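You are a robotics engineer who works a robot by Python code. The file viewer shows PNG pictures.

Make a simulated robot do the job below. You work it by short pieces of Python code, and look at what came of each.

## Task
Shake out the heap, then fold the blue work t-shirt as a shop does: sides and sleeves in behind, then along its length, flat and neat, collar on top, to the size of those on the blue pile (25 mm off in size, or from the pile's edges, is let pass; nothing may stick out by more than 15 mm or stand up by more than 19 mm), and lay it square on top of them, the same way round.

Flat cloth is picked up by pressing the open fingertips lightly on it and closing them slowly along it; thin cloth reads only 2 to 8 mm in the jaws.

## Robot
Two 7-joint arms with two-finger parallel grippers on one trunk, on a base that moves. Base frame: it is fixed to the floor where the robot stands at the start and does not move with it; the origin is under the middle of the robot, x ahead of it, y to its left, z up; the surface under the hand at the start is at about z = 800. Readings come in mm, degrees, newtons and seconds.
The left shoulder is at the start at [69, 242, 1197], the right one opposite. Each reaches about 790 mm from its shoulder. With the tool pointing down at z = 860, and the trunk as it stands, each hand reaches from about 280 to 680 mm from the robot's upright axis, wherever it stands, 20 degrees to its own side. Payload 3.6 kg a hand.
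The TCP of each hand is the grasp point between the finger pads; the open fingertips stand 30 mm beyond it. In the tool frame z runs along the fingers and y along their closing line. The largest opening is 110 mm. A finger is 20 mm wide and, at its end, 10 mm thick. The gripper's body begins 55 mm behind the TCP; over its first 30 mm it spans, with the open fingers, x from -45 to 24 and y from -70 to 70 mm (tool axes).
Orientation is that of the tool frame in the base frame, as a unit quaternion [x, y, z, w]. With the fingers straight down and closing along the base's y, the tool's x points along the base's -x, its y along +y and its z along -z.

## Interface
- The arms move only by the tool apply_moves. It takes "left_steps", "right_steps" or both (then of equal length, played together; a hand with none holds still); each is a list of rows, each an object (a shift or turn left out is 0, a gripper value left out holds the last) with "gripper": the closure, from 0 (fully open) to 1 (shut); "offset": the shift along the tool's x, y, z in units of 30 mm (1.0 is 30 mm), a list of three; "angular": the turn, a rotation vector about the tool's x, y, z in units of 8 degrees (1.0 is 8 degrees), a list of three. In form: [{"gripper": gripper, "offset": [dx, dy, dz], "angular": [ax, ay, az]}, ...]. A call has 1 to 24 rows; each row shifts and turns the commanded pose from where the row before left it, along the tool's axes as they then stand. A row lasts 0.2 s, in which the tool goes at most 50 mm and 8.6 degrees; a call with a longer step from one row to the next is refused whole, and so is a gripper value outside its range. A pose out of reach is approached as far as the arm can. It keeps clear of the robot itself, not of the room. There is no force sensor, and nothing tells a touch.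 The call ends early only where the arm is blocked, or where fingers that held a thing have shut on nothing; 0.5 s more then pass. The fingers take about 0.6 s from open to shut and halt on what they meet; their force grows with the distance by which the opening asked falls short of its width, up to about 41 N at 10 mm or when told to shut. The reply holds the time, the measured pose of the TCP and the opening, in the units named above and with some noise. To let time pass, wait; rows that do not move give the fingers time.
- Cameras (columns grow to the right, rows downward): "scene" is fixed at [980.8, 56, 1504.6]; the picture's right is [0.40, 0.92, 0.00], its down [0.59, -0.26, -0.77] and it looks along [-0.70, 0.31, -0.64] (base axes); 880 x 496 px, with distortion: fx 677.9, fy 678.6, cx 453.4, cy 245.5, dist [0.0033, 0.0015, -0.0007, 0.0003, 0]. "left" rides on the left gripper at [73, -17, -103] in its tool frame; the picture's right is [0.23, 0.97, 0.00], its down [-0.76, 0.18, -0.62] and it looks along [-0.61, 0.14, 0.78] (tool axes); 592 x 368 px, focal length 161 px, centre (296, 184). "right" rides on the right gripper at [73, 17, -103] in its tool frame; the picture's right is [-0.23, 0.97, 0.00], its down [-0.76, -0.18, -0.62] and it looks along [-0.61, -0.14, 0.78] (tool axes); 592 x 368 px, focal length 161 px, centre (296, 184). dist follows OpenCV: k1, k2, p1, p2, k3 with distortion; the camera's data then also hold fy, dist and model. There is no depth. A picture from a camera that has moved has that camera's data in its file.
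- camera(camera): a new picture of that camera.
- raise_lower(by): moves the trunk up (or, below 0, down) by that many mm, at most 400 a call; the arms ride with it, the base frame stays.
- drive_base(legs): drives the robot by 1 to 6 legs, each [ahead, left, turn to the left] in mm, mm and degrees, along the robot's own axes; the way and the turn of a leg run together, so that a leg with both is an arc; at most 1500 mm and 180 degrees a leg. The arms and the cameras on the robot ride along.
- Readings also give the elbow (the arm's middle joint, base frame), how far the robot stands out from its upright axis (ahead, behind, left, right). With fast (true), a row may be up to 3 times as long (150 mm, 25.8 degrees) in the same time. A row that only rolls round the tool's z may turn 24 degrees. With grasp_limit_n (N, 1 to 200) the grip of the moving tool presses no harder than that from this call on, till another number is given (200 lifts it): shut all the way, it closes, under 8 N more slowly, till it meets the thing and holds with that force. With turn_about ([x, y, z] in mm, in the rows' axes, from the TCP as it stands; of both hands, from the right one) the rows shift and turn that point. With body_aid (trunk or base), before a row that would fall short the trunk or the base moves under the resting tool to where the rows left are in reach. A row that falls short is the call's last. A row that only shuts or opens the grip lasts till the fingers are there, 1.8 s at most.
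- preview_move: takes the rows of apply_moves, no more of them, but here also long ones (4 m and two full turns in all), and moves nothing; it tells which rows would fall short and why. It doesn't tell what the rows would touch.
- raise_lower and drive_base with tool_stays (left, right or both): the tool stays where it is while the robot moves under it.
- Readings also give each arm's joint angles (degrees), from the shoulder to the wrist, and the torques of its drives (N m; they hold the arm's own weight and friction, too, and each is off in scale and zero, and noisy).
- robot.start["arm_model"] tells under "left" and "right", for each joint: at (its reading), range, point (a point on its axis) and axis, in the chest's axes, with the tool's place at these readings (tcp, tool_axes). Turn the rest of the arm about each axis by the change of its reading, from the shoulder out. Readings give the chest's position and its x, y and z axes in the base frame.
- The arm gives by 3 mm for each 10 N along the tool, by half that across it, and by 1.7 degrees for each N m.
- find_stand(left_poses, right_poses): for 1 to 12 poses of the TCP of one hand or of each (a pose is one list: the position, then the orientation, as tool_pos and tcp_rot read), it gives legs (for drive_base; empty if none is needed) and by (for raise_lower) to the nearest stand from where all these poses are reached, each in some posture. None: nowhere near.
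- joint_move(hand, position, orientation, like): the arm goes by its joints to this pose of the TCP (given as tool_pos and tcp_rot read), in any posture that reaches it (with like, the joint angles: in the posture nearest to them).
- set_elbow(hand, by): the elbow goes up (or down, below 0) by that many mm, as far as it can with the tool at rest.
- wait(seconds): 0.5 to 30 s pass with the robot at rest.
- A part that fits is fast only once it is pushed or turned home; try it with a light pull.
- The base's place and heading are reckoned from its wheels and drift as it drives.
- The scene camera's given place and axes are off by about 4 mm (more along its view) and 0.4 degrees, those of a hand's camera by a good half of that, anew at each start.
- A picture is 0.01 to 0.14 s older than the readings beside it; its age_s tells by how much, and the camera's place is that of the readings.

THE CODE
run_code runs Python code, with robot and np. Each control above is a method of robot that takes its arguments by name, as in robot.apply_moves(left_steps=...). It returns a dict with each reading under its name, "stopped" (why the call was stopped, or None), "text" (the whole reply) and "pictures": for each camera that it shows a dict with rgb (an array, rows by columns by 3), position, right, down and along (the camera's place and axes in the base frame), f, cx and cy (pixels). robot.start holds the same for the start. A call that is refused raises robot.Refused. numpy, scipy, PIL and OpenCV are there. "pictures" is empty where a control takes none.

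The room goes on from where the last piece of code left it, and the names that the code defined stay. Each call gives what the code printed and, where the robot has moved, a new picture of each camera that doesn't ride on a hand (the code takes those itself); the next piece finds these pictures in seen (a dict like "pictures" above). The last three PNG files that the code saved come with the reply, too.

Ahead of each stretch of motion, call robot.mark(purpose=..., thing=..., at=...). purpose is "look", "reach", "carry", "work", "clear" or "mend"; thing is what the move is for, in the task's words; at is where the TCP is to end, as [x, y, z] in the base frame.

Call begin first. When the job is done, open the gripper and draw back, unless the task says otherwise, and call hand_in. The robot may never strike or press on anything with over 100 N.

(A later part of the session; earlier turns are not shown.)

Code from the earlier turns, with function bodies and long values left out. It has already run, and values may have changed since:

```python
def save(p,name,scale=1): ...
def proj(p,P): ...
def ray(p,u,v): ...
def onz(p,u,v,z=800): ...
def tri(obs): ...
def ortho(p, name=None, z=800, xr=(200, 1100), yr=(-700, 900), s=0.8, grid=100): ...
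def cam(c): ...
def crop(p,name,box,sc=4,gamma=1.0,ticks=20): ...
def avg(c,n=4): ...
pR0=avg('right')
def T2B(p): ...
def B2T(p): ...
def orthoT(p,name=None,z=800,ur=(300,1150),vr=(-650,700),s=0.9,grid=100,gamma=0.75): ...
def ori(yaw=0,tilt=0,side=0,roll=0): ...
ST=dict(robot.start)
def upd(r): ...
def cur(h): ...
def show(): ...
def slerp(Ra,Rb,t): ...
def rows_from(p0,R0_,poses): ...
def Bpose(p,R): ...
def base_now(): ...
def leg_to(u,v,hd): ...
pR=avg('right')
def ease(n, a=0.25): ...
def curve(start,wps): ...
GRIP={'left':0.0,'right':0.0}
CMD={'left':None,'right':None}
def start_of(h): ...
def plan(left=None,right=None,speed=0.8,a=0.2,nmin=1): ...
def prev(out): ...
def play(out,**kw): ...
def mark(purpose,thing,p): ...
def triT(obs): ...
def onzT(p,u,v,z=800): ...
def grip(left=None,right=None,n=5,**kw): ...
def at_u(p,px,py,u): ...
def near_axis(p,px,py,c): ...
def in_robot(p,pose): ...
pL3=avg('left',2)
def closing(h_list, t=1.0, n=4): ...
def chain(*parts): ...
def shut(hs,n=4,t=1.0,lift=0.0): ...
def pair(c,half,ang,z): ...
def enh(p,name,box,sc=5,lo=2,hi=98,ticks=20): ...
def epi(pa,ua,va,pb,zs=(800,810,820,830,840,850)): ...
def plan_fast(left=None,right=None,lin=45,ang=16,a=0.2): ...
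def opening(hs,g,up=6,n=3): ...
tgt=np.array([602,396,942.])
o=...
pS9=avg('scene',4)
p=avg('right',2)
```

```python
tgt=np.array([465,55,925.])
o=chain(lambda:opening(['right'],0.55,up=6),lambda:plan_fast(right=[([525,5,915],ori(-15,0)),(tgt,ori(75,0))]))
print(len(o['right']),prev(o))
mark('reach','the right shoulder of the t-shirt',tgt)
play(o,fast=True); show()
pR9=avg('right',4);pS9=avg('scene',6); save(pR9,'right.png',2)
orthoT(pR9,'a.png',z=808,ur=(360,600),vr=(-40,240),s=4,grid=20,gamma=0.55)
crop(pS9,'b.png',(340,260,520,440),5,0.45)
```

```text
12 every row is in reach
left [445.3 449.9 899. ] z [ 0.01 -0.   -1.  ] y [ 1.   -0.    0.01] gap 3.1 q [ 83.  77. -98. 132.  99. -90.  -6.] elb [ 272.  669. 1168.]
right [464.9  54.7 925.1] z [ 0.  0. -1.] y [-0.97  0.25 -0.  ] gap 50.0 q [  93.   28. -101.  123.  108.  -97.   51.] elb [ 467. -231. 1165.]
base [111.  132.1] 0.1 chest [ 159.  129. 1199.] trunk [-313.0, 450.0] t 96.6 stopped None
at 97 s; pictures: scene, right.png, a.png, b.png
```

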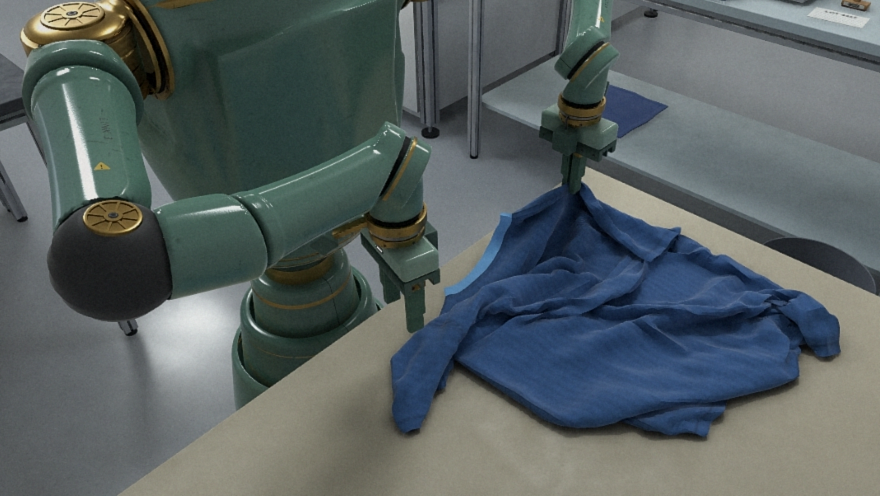

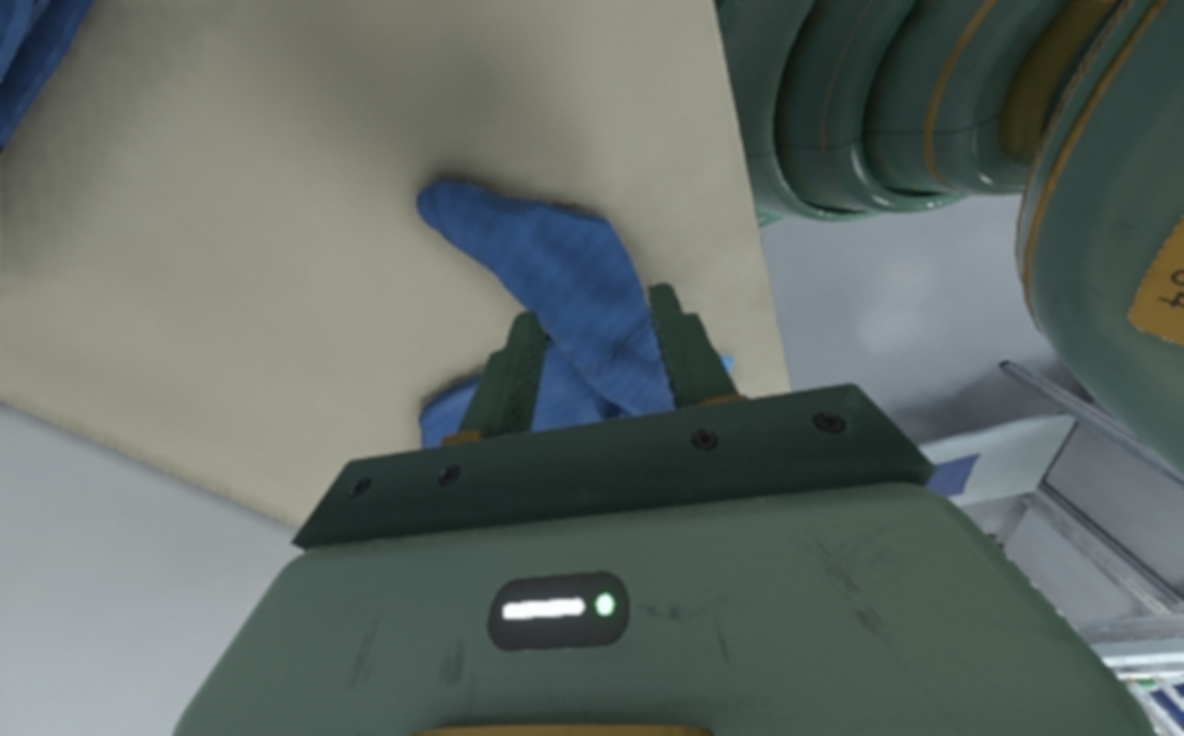

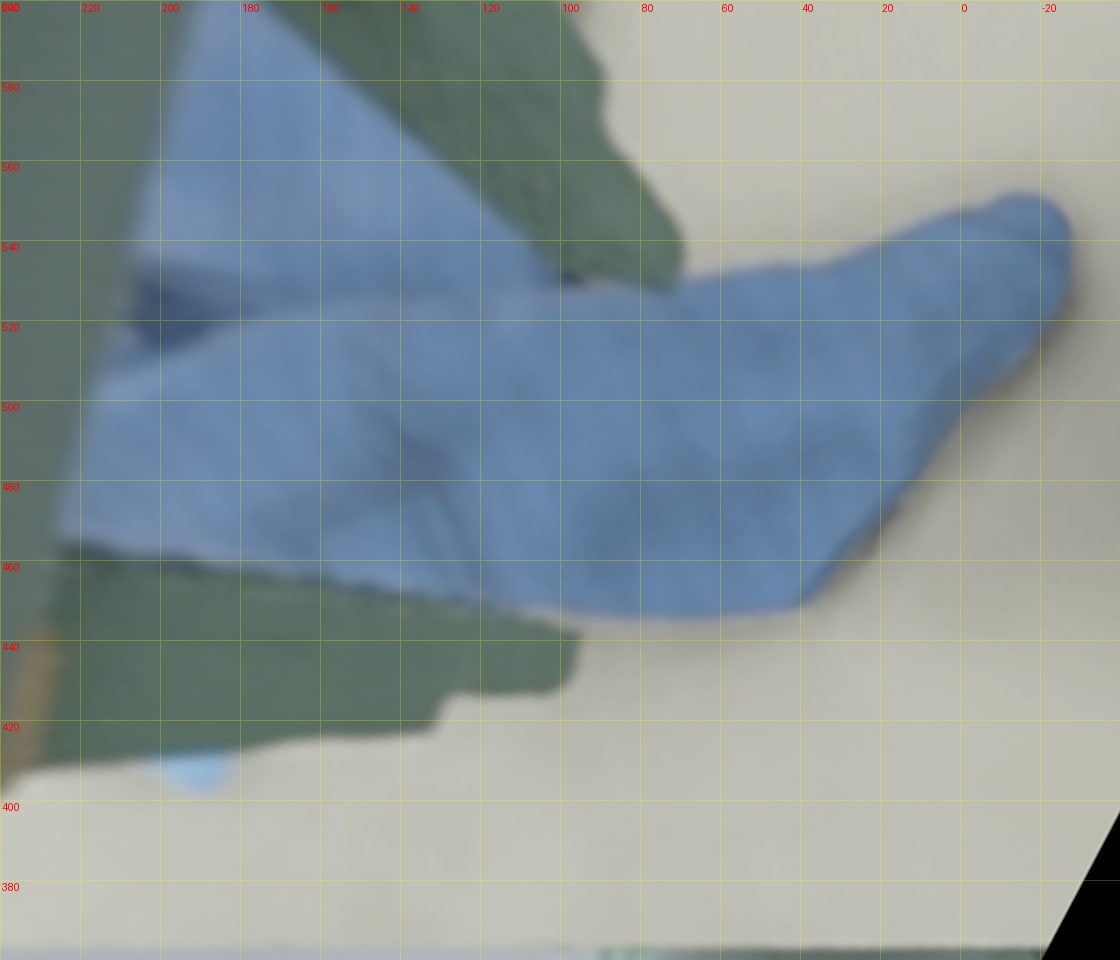

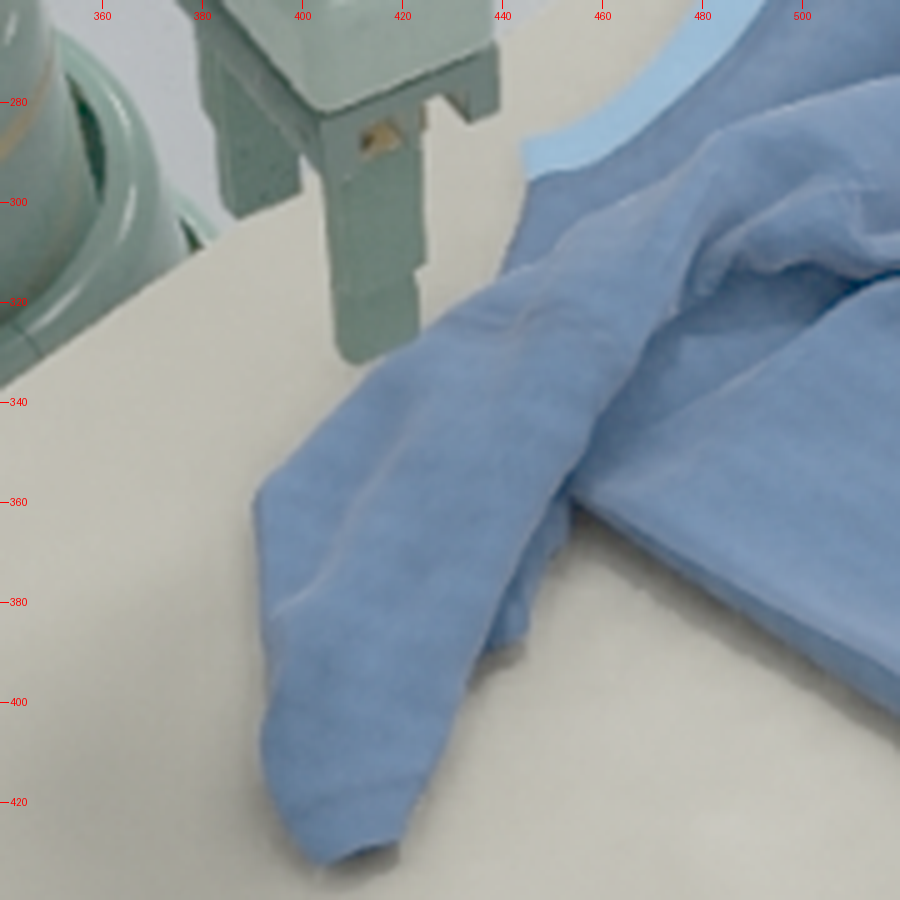

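```python
g=np.array([482,20,830.5]);Rg=ori(115,0)
o=chain(lambda:plan_fast(right=[(g+[0,0,35],Rg,0.55),(g,Rg,0.55)],lin=25,ang=8.4),lambda:shut(['right'],n=1))
print(len(o['right']),prev(o))
mark('mend','untuck the right shoulder of the t-shirt',g)
play(o); show()
o=plan(right=[([490,25,935],ori(105,0))],speed=0.5)
play(o); show()
pR9=avg('right',3);pS9=avg('scene',6); save(pR9,'right.png',2)
crop(pS9,'b.png',(340,230,540,410),5,0.45)
```

```text
11 every row is in reach
right off by [1.1 1.3 5.6]
left [444.5 450.2 899.7] z [ 0.01 -0.   -1.  ] y [ 1.   -0.    0.01] gap 3.1 q [ 83.  77. -98. 132.  99. -90.  -6.] elb [ 271.  669. 1168.]
right [483.1  21.3 836.1] z [ 0.01  0.   -1.  ] y [-0.9  -0.43 -0.01] gap 3.1 q [  77.   33. -100.  115.   92.  -94.   -1.] elb [ 437. -256. 1095.]
base [111.  132.1] 0.1 chest [ 159.  130. 1200.] trunk [-313.0, 450.0] t 104.0 stopped None
right off by [-0.5 -1.1 -6.3]
left [444.9 449.9 899.8] z [ 0.01 -0.   -1.  ] y [ 1.   -0.    0.01] gap 3.1 q [ 83.  77. -98. 132.  99. -90.  -6.] elb [ 271.  669. 1168.]
right [489.5  23.9 928.7] z [-0.01 -0.   -1.  ] y [-0.97 -0.25  0.01] gap 3.1 q [  90.   34.  -97.  120.  110. -101.   15.] elb [ 452. -260. 1157.]
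base [111.  132.1] 0.1 chest [ 159.  130. 1200.] trunk [-313.0, 450.0] t 106.0 stopped None
at 106 s; pictures: scene, right.png, b.png
```

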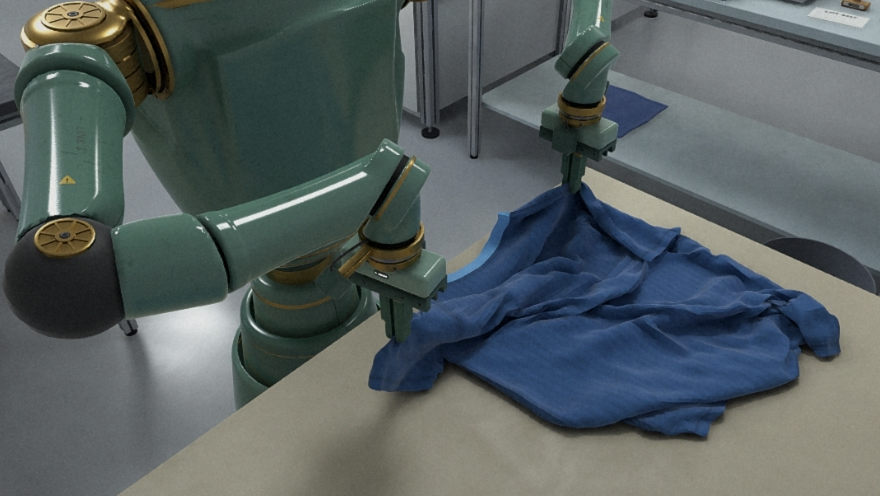

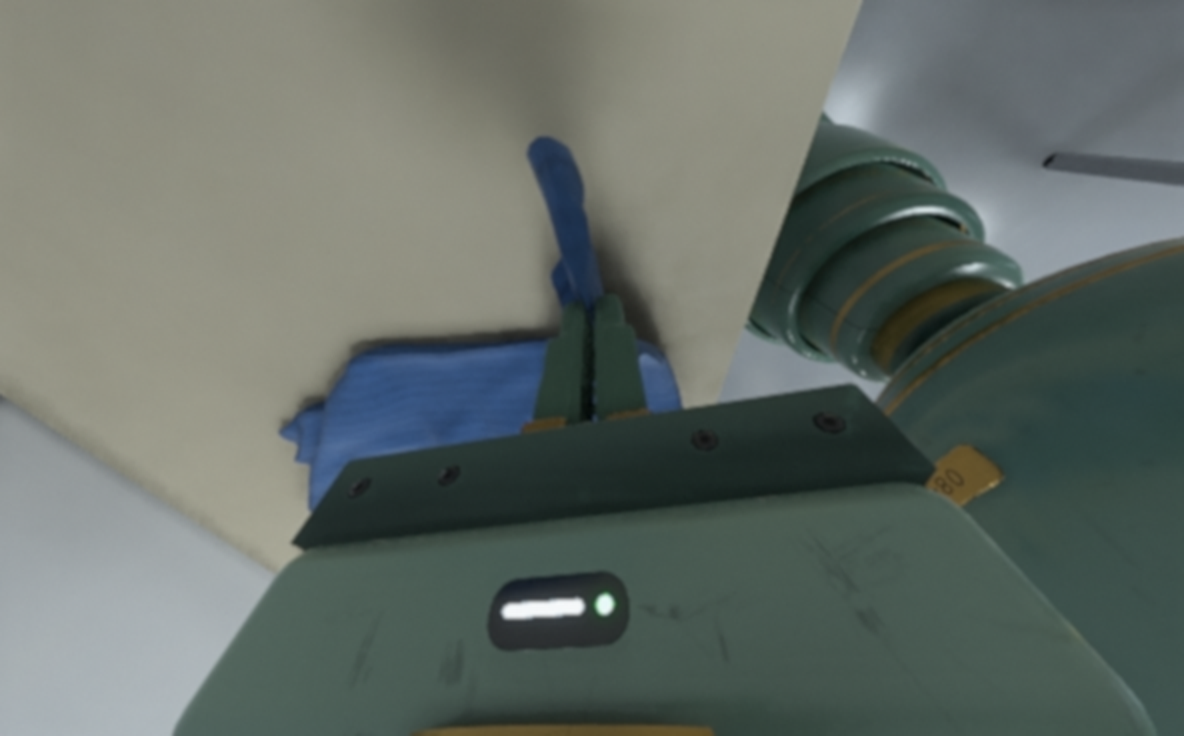

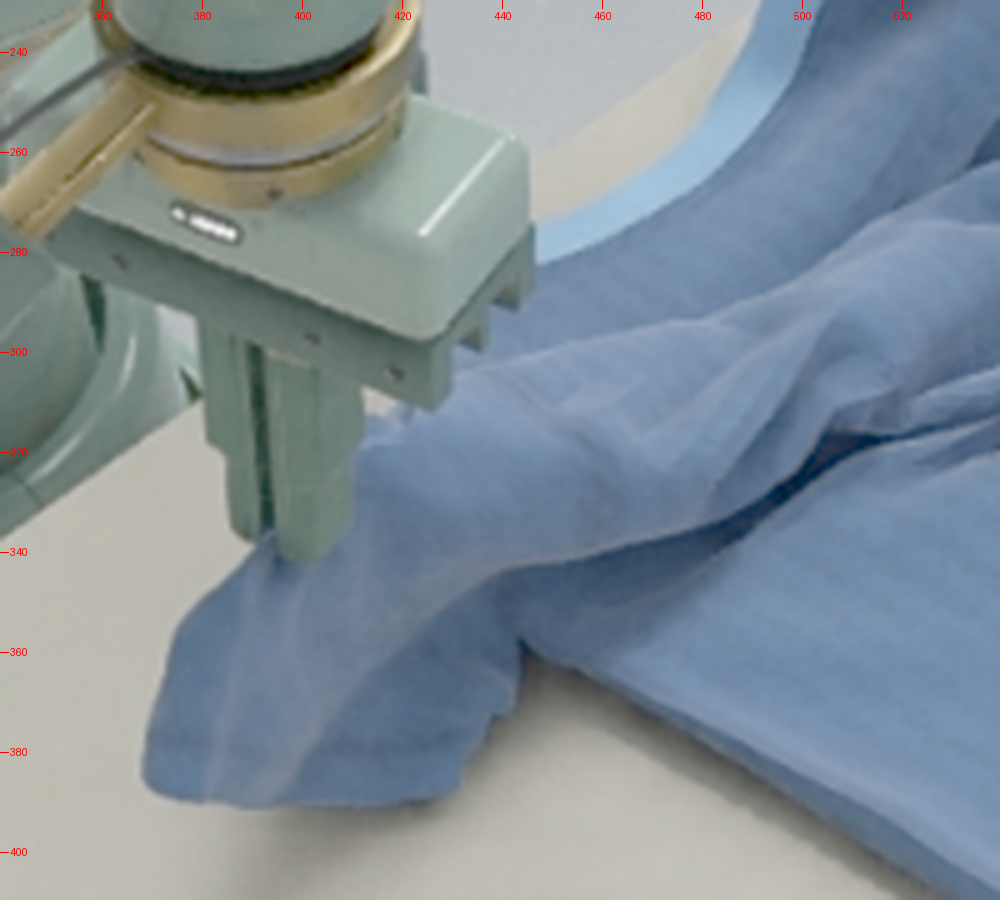

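```python
LAST={'left':None,'right':None}
def start_of(h):
    if CMD[h] is not None: return CMD[h][0],CMD[h][1],GRIP[h]
    p,R=cur(h)
    if LAST[h] is not None and p[2]<LAST[h][2] and np.linalg.norm(p-LAST[h][0])<14: return LAST[h][0],LAST[h][1],GRIP[h]
    return p,R,GRIP[h]
_play=play
def play(out,touch=865,**kw):
    n=len(next(iter(out.values())))
    nch=int(np.ceil(n/24)); b=np.linspace(0,n,nch+1).round().astype(int)
    st={h:start_of(h) for h in out}
    for i in range(nch):
        a={h+'_steps':rows_from(st[h][0],st[h][1],out[h][b[i]:b[i+1]]) for h in out}
        r=upd(robot.apply_moves(**a,**kw))
        for h in out:
            st[h]=out[h][b[i+1]-1]; GRIP[h]=float(st[h][2]); LAST[h]=(st[h][0],st[h][1],touch)
        if r['stopped']:
            for h in out: LAST[h]=None
            print('STOPPED',r['stopped']); print(r['text']); return r
    for h in out:
        p,R=cur(h); e=p-out[h][-1][0]
        if np.linalg.norm(e)>2: print(h,'off by',e.round(1))
    return r
p=avg('left',3); save(p,'left.png',2); crop(p,'a.png',(180,130,360,230),6,0.5)
crop(pR9,'c.png',(240,130,380,230),6,0.5)
```

```text
at 106 s; pictures: left.png, a.png, c.png
```

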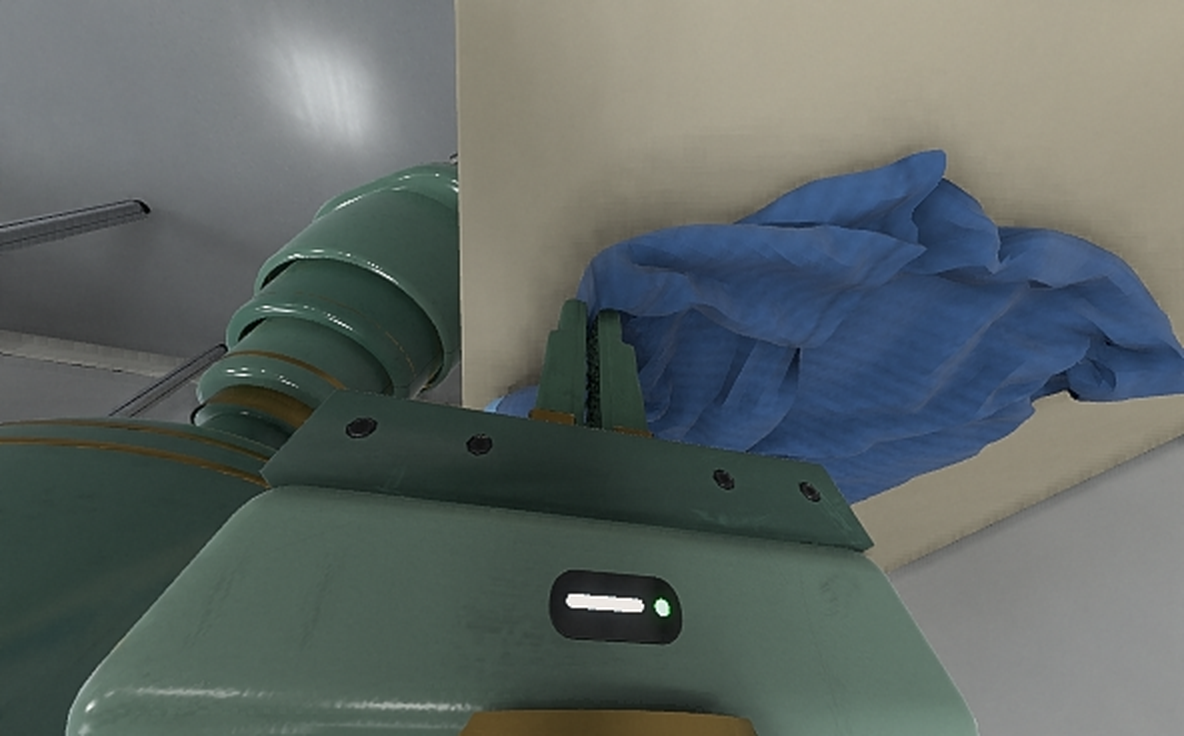

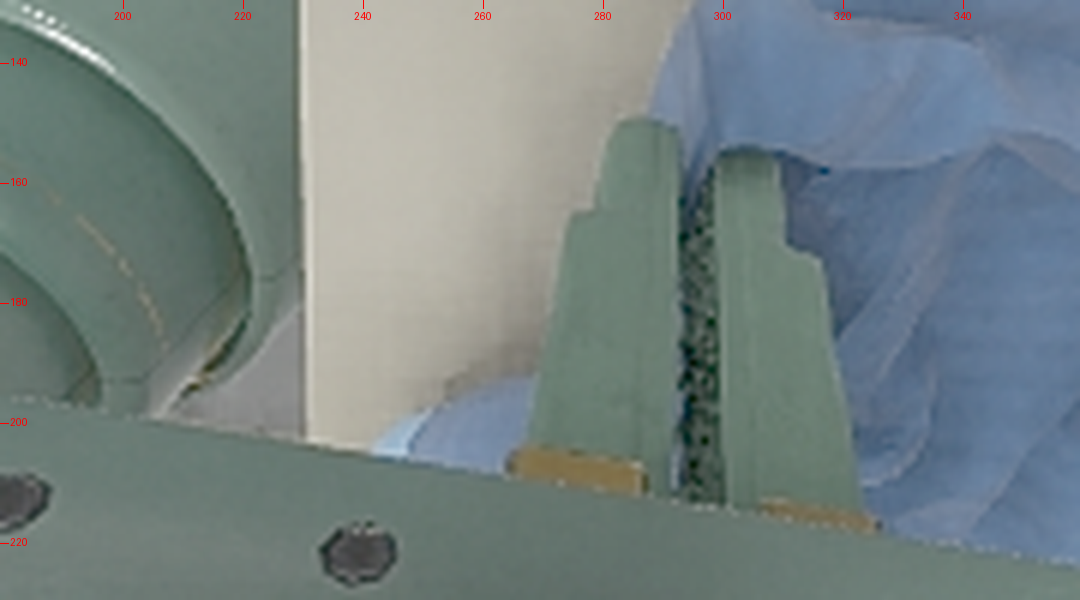

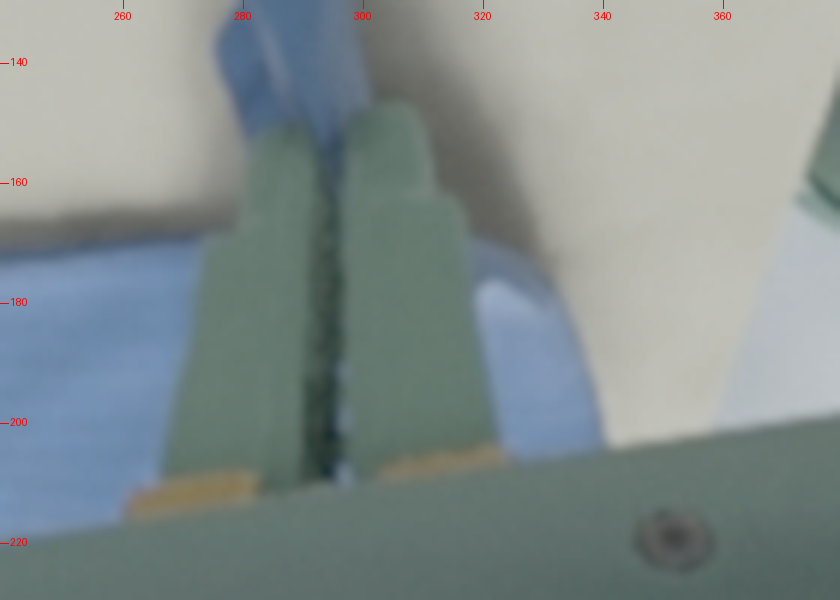

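```python
tgt=np.array([475,60,915.])
o=chain(lambda:plan(right=[([530,30,900],ori(110,0)),([565,35,845],ori(115,0))],speed=0.5),lambda:opening(['right'],0.55,up=6),lambda:plan(right=[([555,38,905],ori(112,0)),(tgt,ori(105,0))],speed=0.7))
print(len(o['right']),prev(o))
mark('mend','untuck the right shoulder of the t-shirt',tgt)
play(o); show()
pR9=avg('right',4);pS9=avg('scene',6); save(pR9,'right.png',2)
orthoT(pR9,'a.png',z=808,ur=(360,620),vr=(-40,240),s=4,grid=20,gamma=0.55)
crop(pS9,'b.png',(340,260,520,440),5,0.45)
```

```text
12 every row is in reach
left [445.1 449.7 899.7] z [ 0.01 -0.   -1.  ] y [ 1.   -0.    0.01] gap 3.1 q [ 83.  77. -98. 132.  99. -90.  -6.] elb [ 271.  669. 1168.]
right [474.8  59.7 915.2] z [-0.  0. -1.] y [-0.97 -0.26  0.  ] gap 49.3 q [  89.   27.  -99.  119.  108. -100.   20.] elb [ 466. -227. 1148.]
base [111.  132.1] 0.1 chest [ 159.  130. 1200.] trunk [-313.0, 450.0] t 109.2 stopped None
at 109 s; pictures: scene, right.png, a.png, b.png
```

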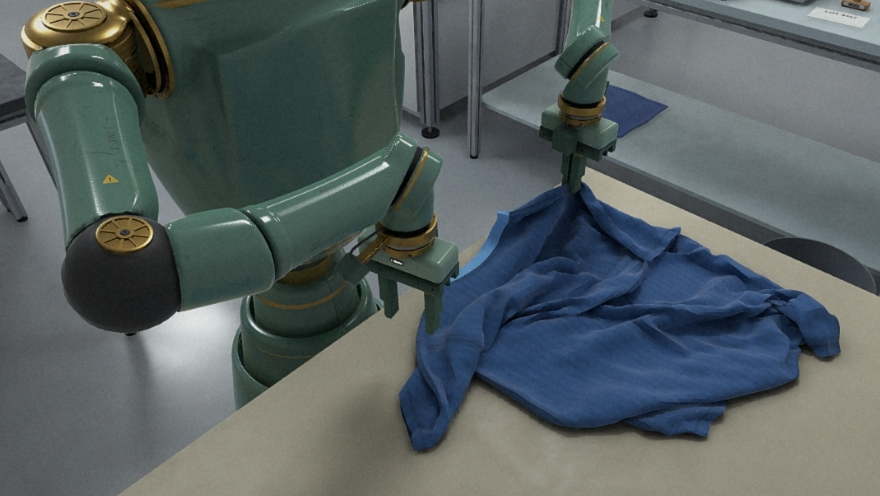

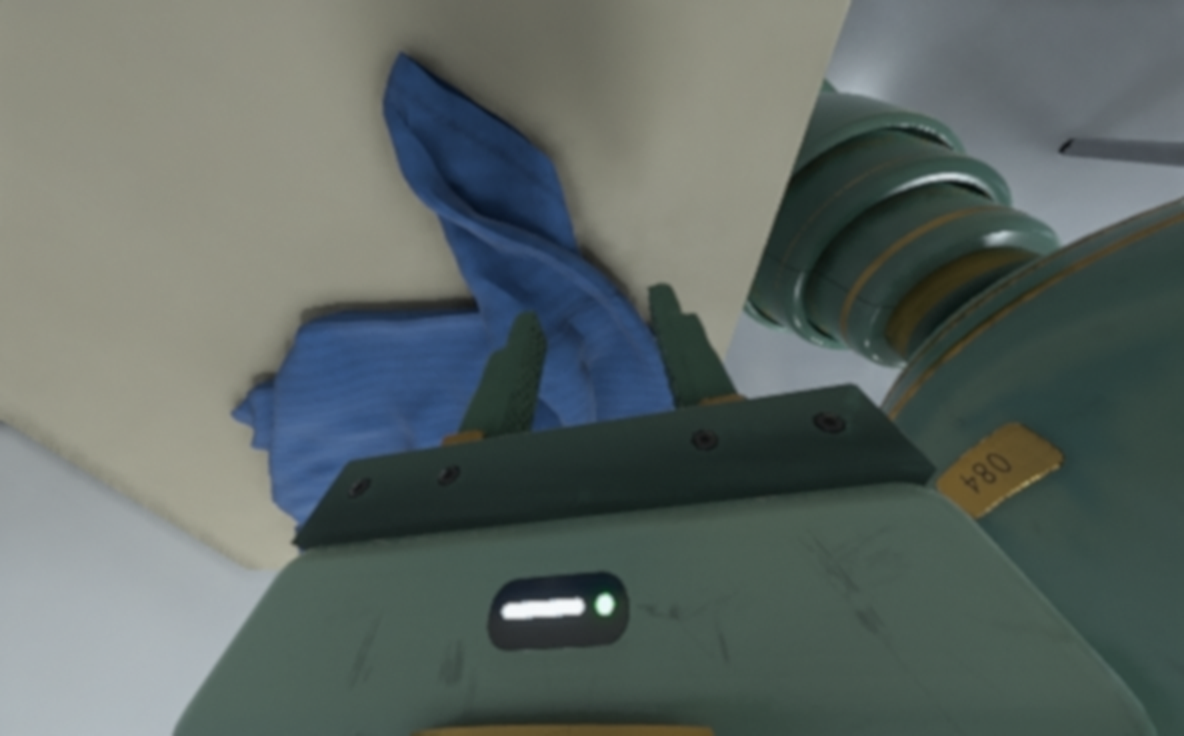

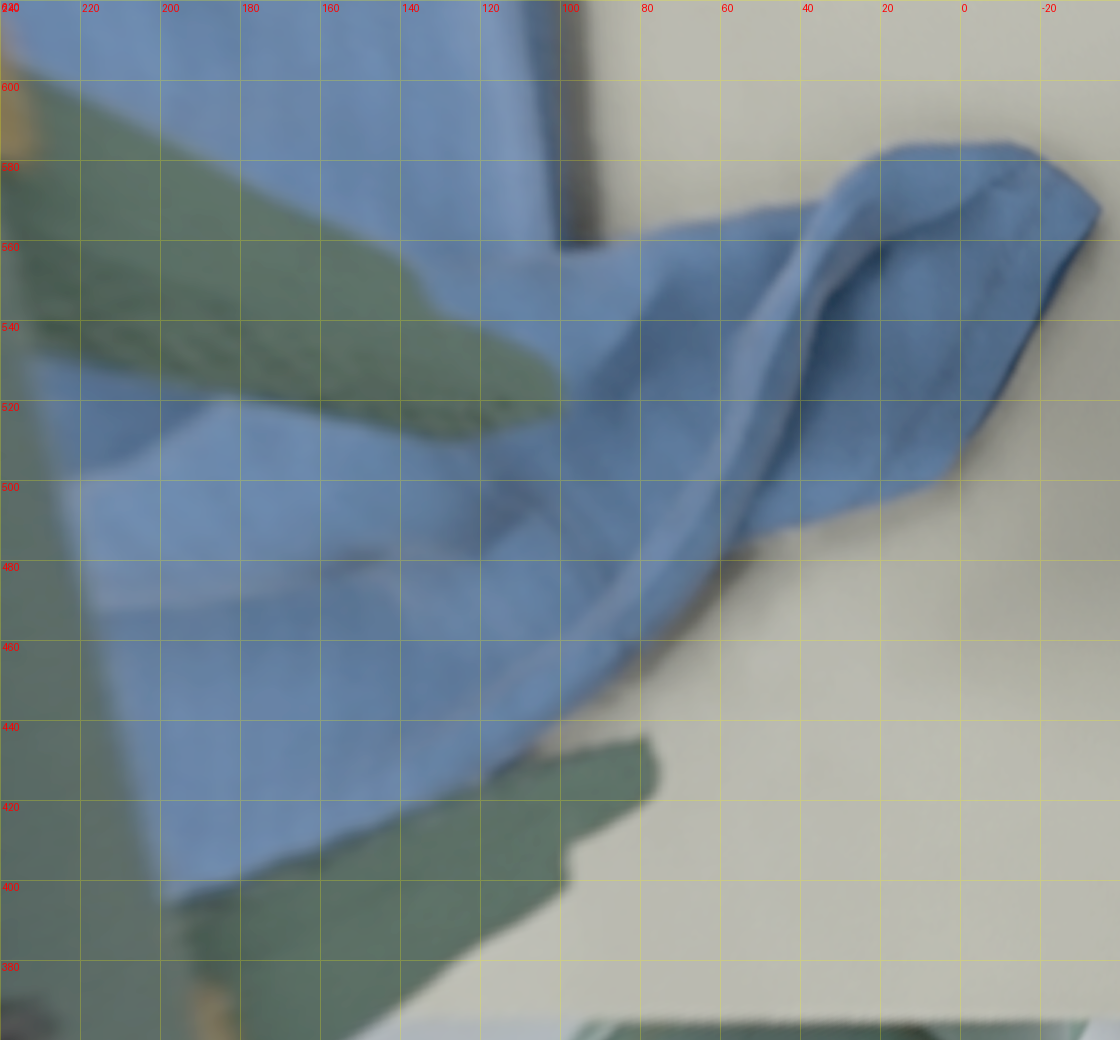

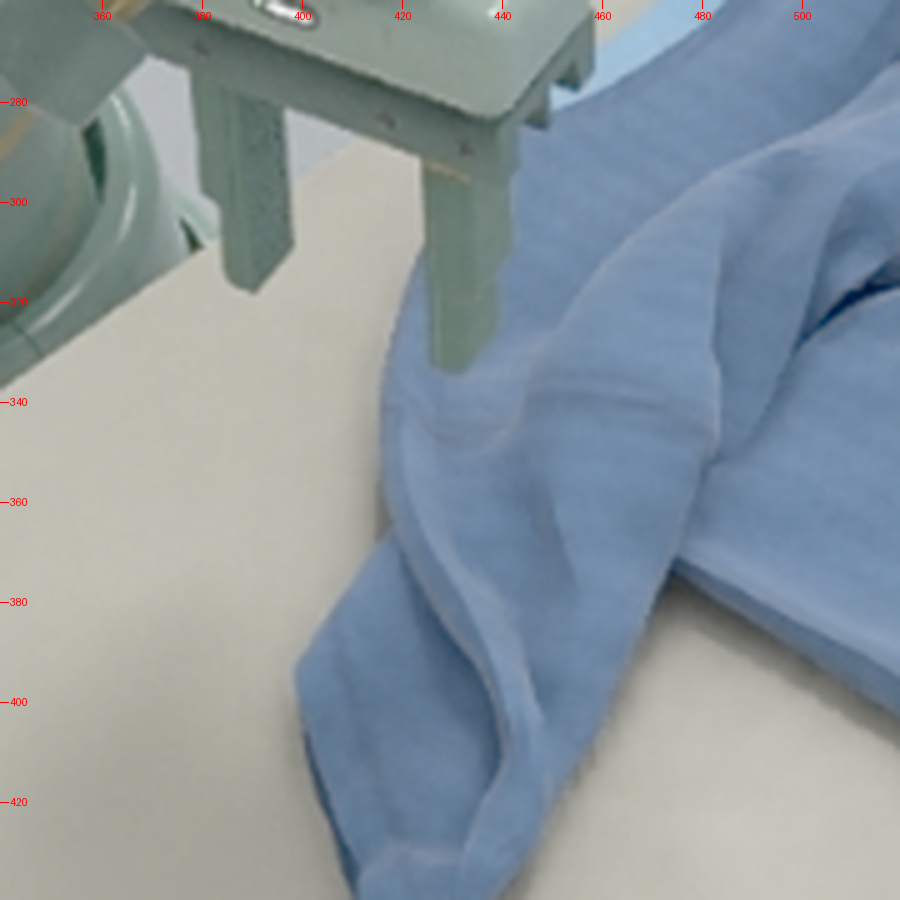

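```python
g=np.array([459,92,833.5]);Rg=ori(122,0)
o=chain(lambda:plan_fast(right=[(g+[0,0,35],Rg,0.66),(g,Rg,0.66)],lin=25,ang=8.4),lambda:shut(['right'],n=1))
print(len(o['right']),prev(o))
mark('reach','the right shoulder of the t-shirt',g)
play(o); show()
o=plan(right=[([475,85,950],ori(108,0)),([540,70,1130],ori(90,0))],left=[([540,430,1130],ori(-90,0))],speed=0.7)
print(len(o['right']),prev(o))
mark('work','lift the t-shirt by both shoulders',[540,70,1130])
play(o); show()
pS9=avg('scene',4)
crop(pS9,'b.png',(380,0,800,440),2.5,0.45)
```

```text
7 every row is in reach
right off by [0.7 0.8 1.7]
left [444.8 449.9 899.7] z [ 0.01 -0.   -1.  ] y [ 1.   -0.    0.01] gap 3.1 q [ 83.  77. -98. 132.  99. -90.  -6.] elb [ 271.  669. 1168.]
right [459.7  92.8 835.2] z [ 0.  0. -1.] y [-0.85 -0.53 -0.  ] gap 2.4 q [  76.   20. -101.  111.   94.  -97.    3.] elb [ 459. -191. 1082.]
base [111.  132.2] 0.1 chest [ 159.  130. 1200.] trunk [-313.0, 450.0] t 111.2 stopped None
9 every row is in reach
left [ 540.7  430.2 1129.4] z [-0.  0. -1.] y [ 1. -0. -0.] gap 3.1 q [ 117.   61.  -91.  111.  150. -127.    6.] elb [ 343.  631. 1256.]
right [ 540.8   70.8 1129.8] z [ 0.  0. -1.] y [-1. -0.  0.] gap 2.4 q [ 118.   23.  -92.  102.  146. -112.   26.] elb [ 458. -207. 1300.]
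base [111.  132.1] 0.1 chest [ 159.  130. 1200.] trunk [-313.0, 450.0] t 113.8 stopped None
at 115 s; pictures: scene, b.png
```

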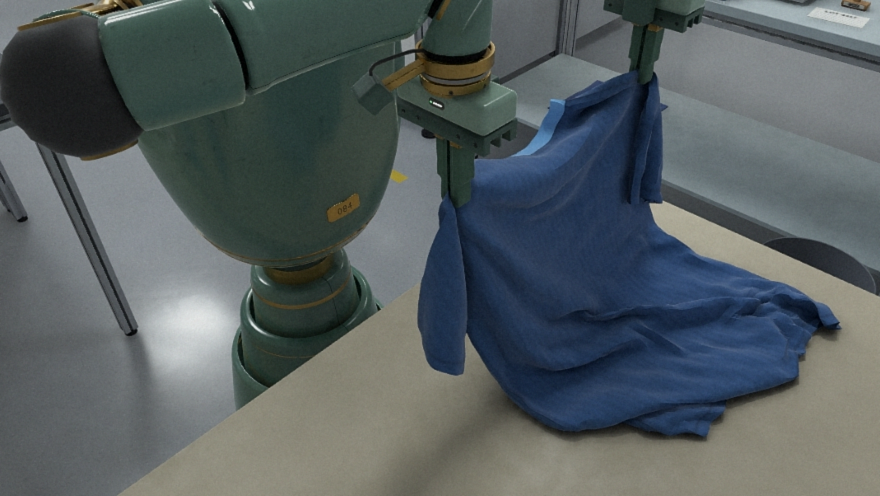

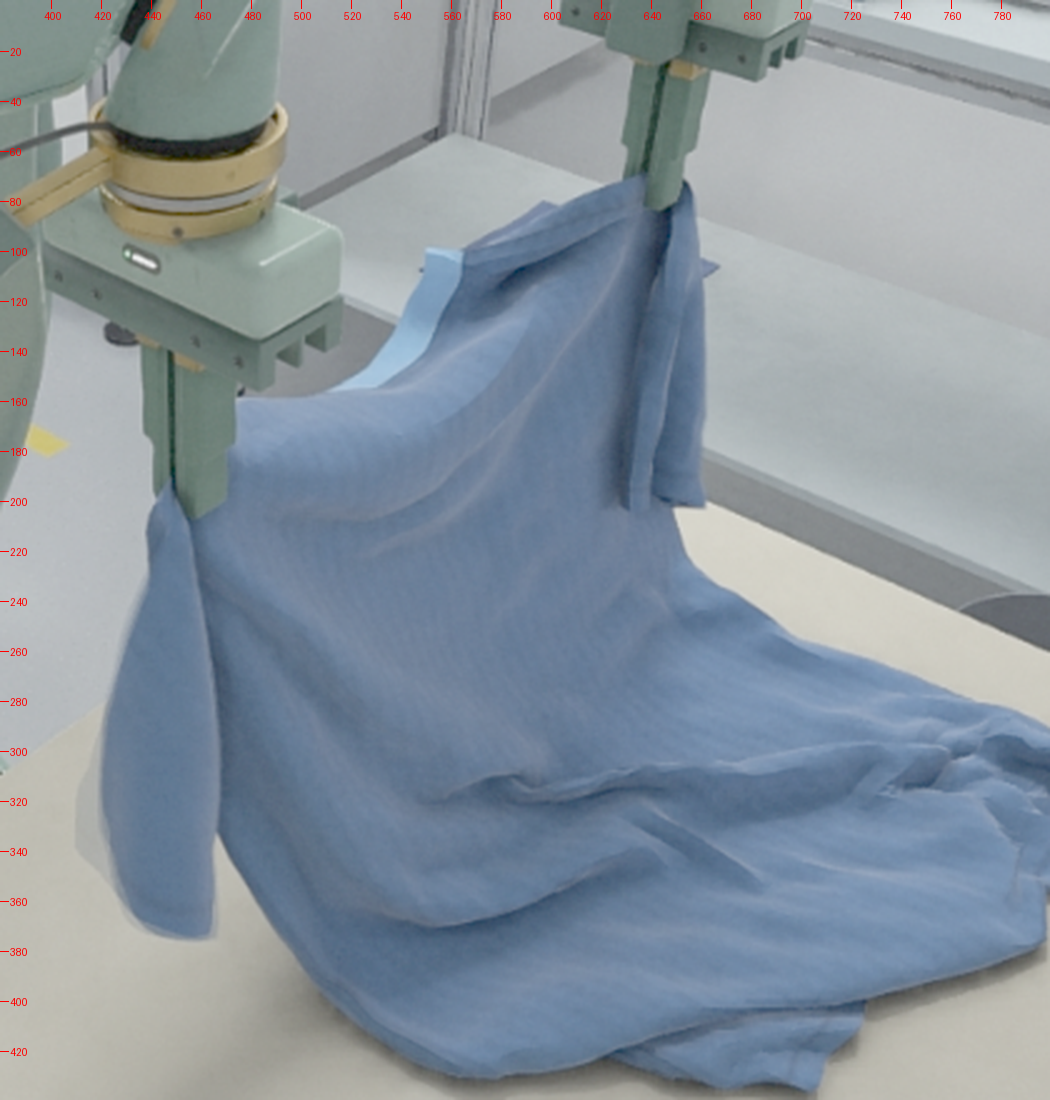

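```python
for z in (0,200,400,600,750): print(z,'sliver',onzT(pR0,318,95,z),onzT(pR0,383,44,z),'base front',onzT(pL3,285,33,z),onzT(pR,275,44,z))
crop(pR0,'a.png',(200,0,440,140),5,0.6)
def hands(u,vc,z,half,tilt,zoff=0):
    return (np.array([u,vc+half,z+zoff],float),ori(0,tilt,0,-90)),(np.array([u,vc-half,z],float),ori(0,tilt,0,90))
l,r=hands(600,200,1490,190,55)
o=plan(left=[l],right=[r],speed=0.8)
t=prev(o);print(len(o['left']),t)
if 'every row' in t:
    mark('work','lift the t-shirt by both shoulders',r[0])
    play(o); show(); print(ST['left_joint torques'],ST['right_joint torques'])
    p=avg('left',2); save(p,'left.png',2)
    p=avg('right',2); save(p,'right.png',2)
```

```text
0 sliver [522.3 -52.9   0. ] [517.8 380.4   0. ] base front [296.3 162.1   0. ] [297.3  82.9   0. ]
200 sliver [481.8 -50.9 200. ] [478.1 311.3 200. ] base front [311.1 173.3 200. ] [310.7 102.2 200. ]
400 sliver [441.3 -49.  400. ] [438.3 242.1 400. ] base front [326.  184.4 400. ] [324.1 121.5 400. ]
600 sliver [400.8 -47.1 600. ] [398.6 173.  600. ] base front [340.9 195.5 600. ] [337.5 140.9 600. ]
750 sliver [370.5 -45.6 750. ] [368.8 121.1 750. ] base front [352.1 203.9 750. ] [347.6 155.4 750. ]
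10 every row is in reach
left [ 600.3  391.  1490.4] z [ 0.82 -0.   -0.57] y [0.57 0.   0.82] gap 3.1 q [ 141.   41.  -69.   85.  125. -128.   -3.] elb [ 357.  555. 1378.]
right [ 599.9    9.5 1489.4] z [ 0.82 -0.   -0.58] y [-0.58  0.   -0.82] gap 2.4 q [ 145.   23.  -75.   80.  125. -125.   10.] elb [ 375. -208. 1421.]
base [111.  132.1] 0.1 chest [ 159.  130. 1200.] trunk [-313.0, 450.0] t 118.6 stopped None
[10.74, -2.03, 5.15, -2.0, -0.69, -0.17, -0.08] [12.43, 0.55, 2.67, -3.76, -0.77, -0.19, 0.09]
at 120 s; pictures: scene, a.png, left.png, right.png
```

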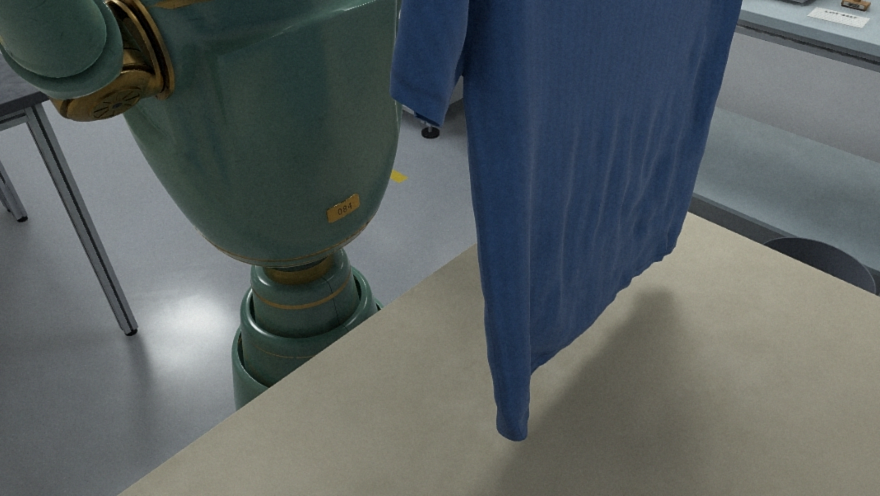

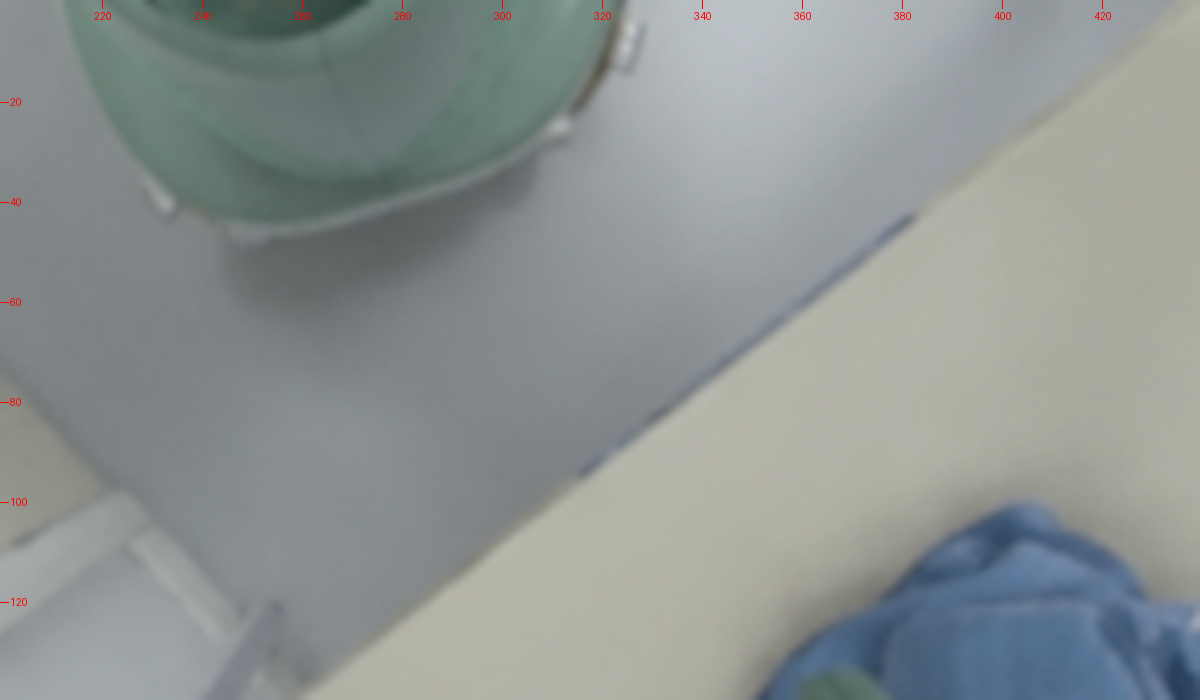

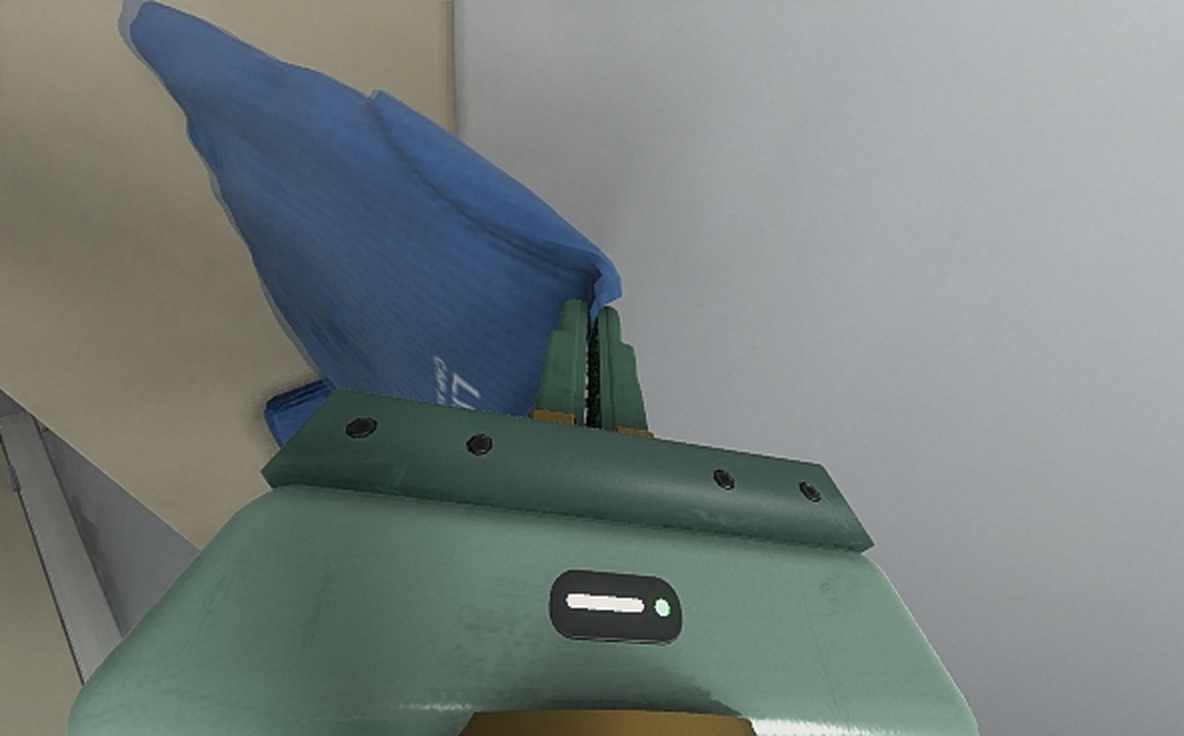

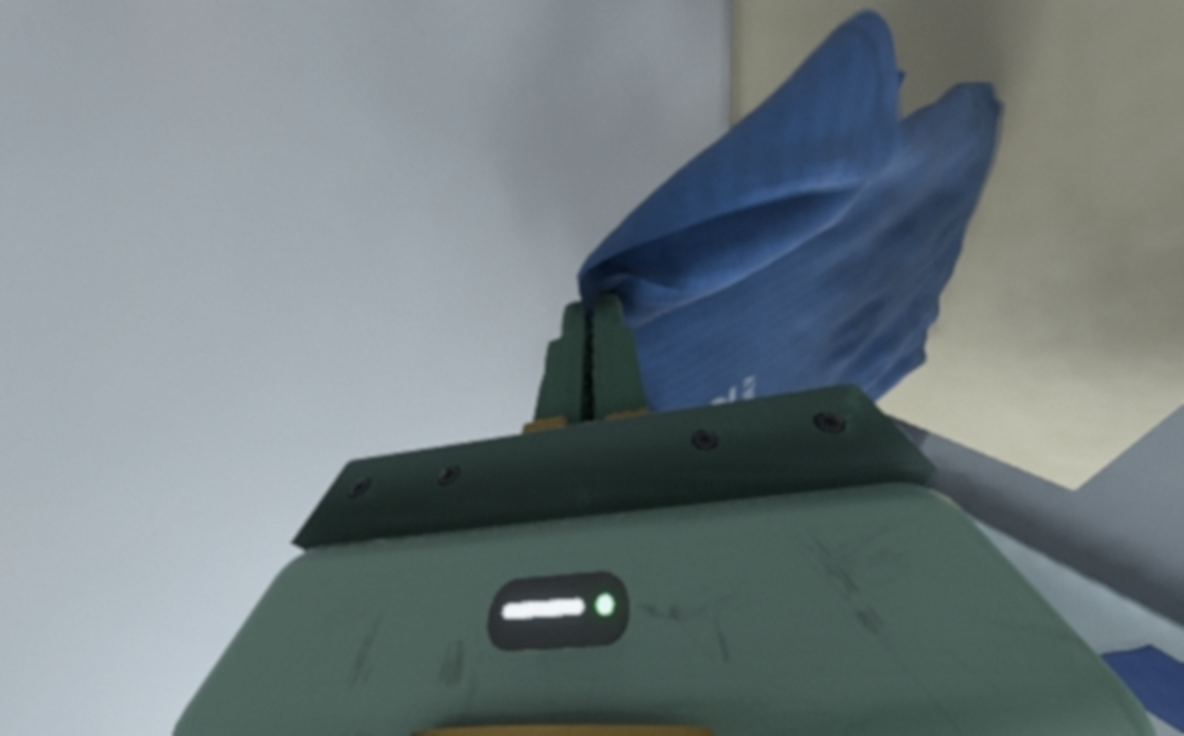

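```python
pS10=avg('scene',1);pL10=avg('left',1);pR10=avg('right',1)
save(pS10,'a.png',1.5)
crop(pL10,'b.png',(40,0,330,230),4,0.6)
crop(pR10,'c.png',(270,0,530,220),4,0.6)
```

```text
at 121 s; pictures: a.png, b.png, c.png
```

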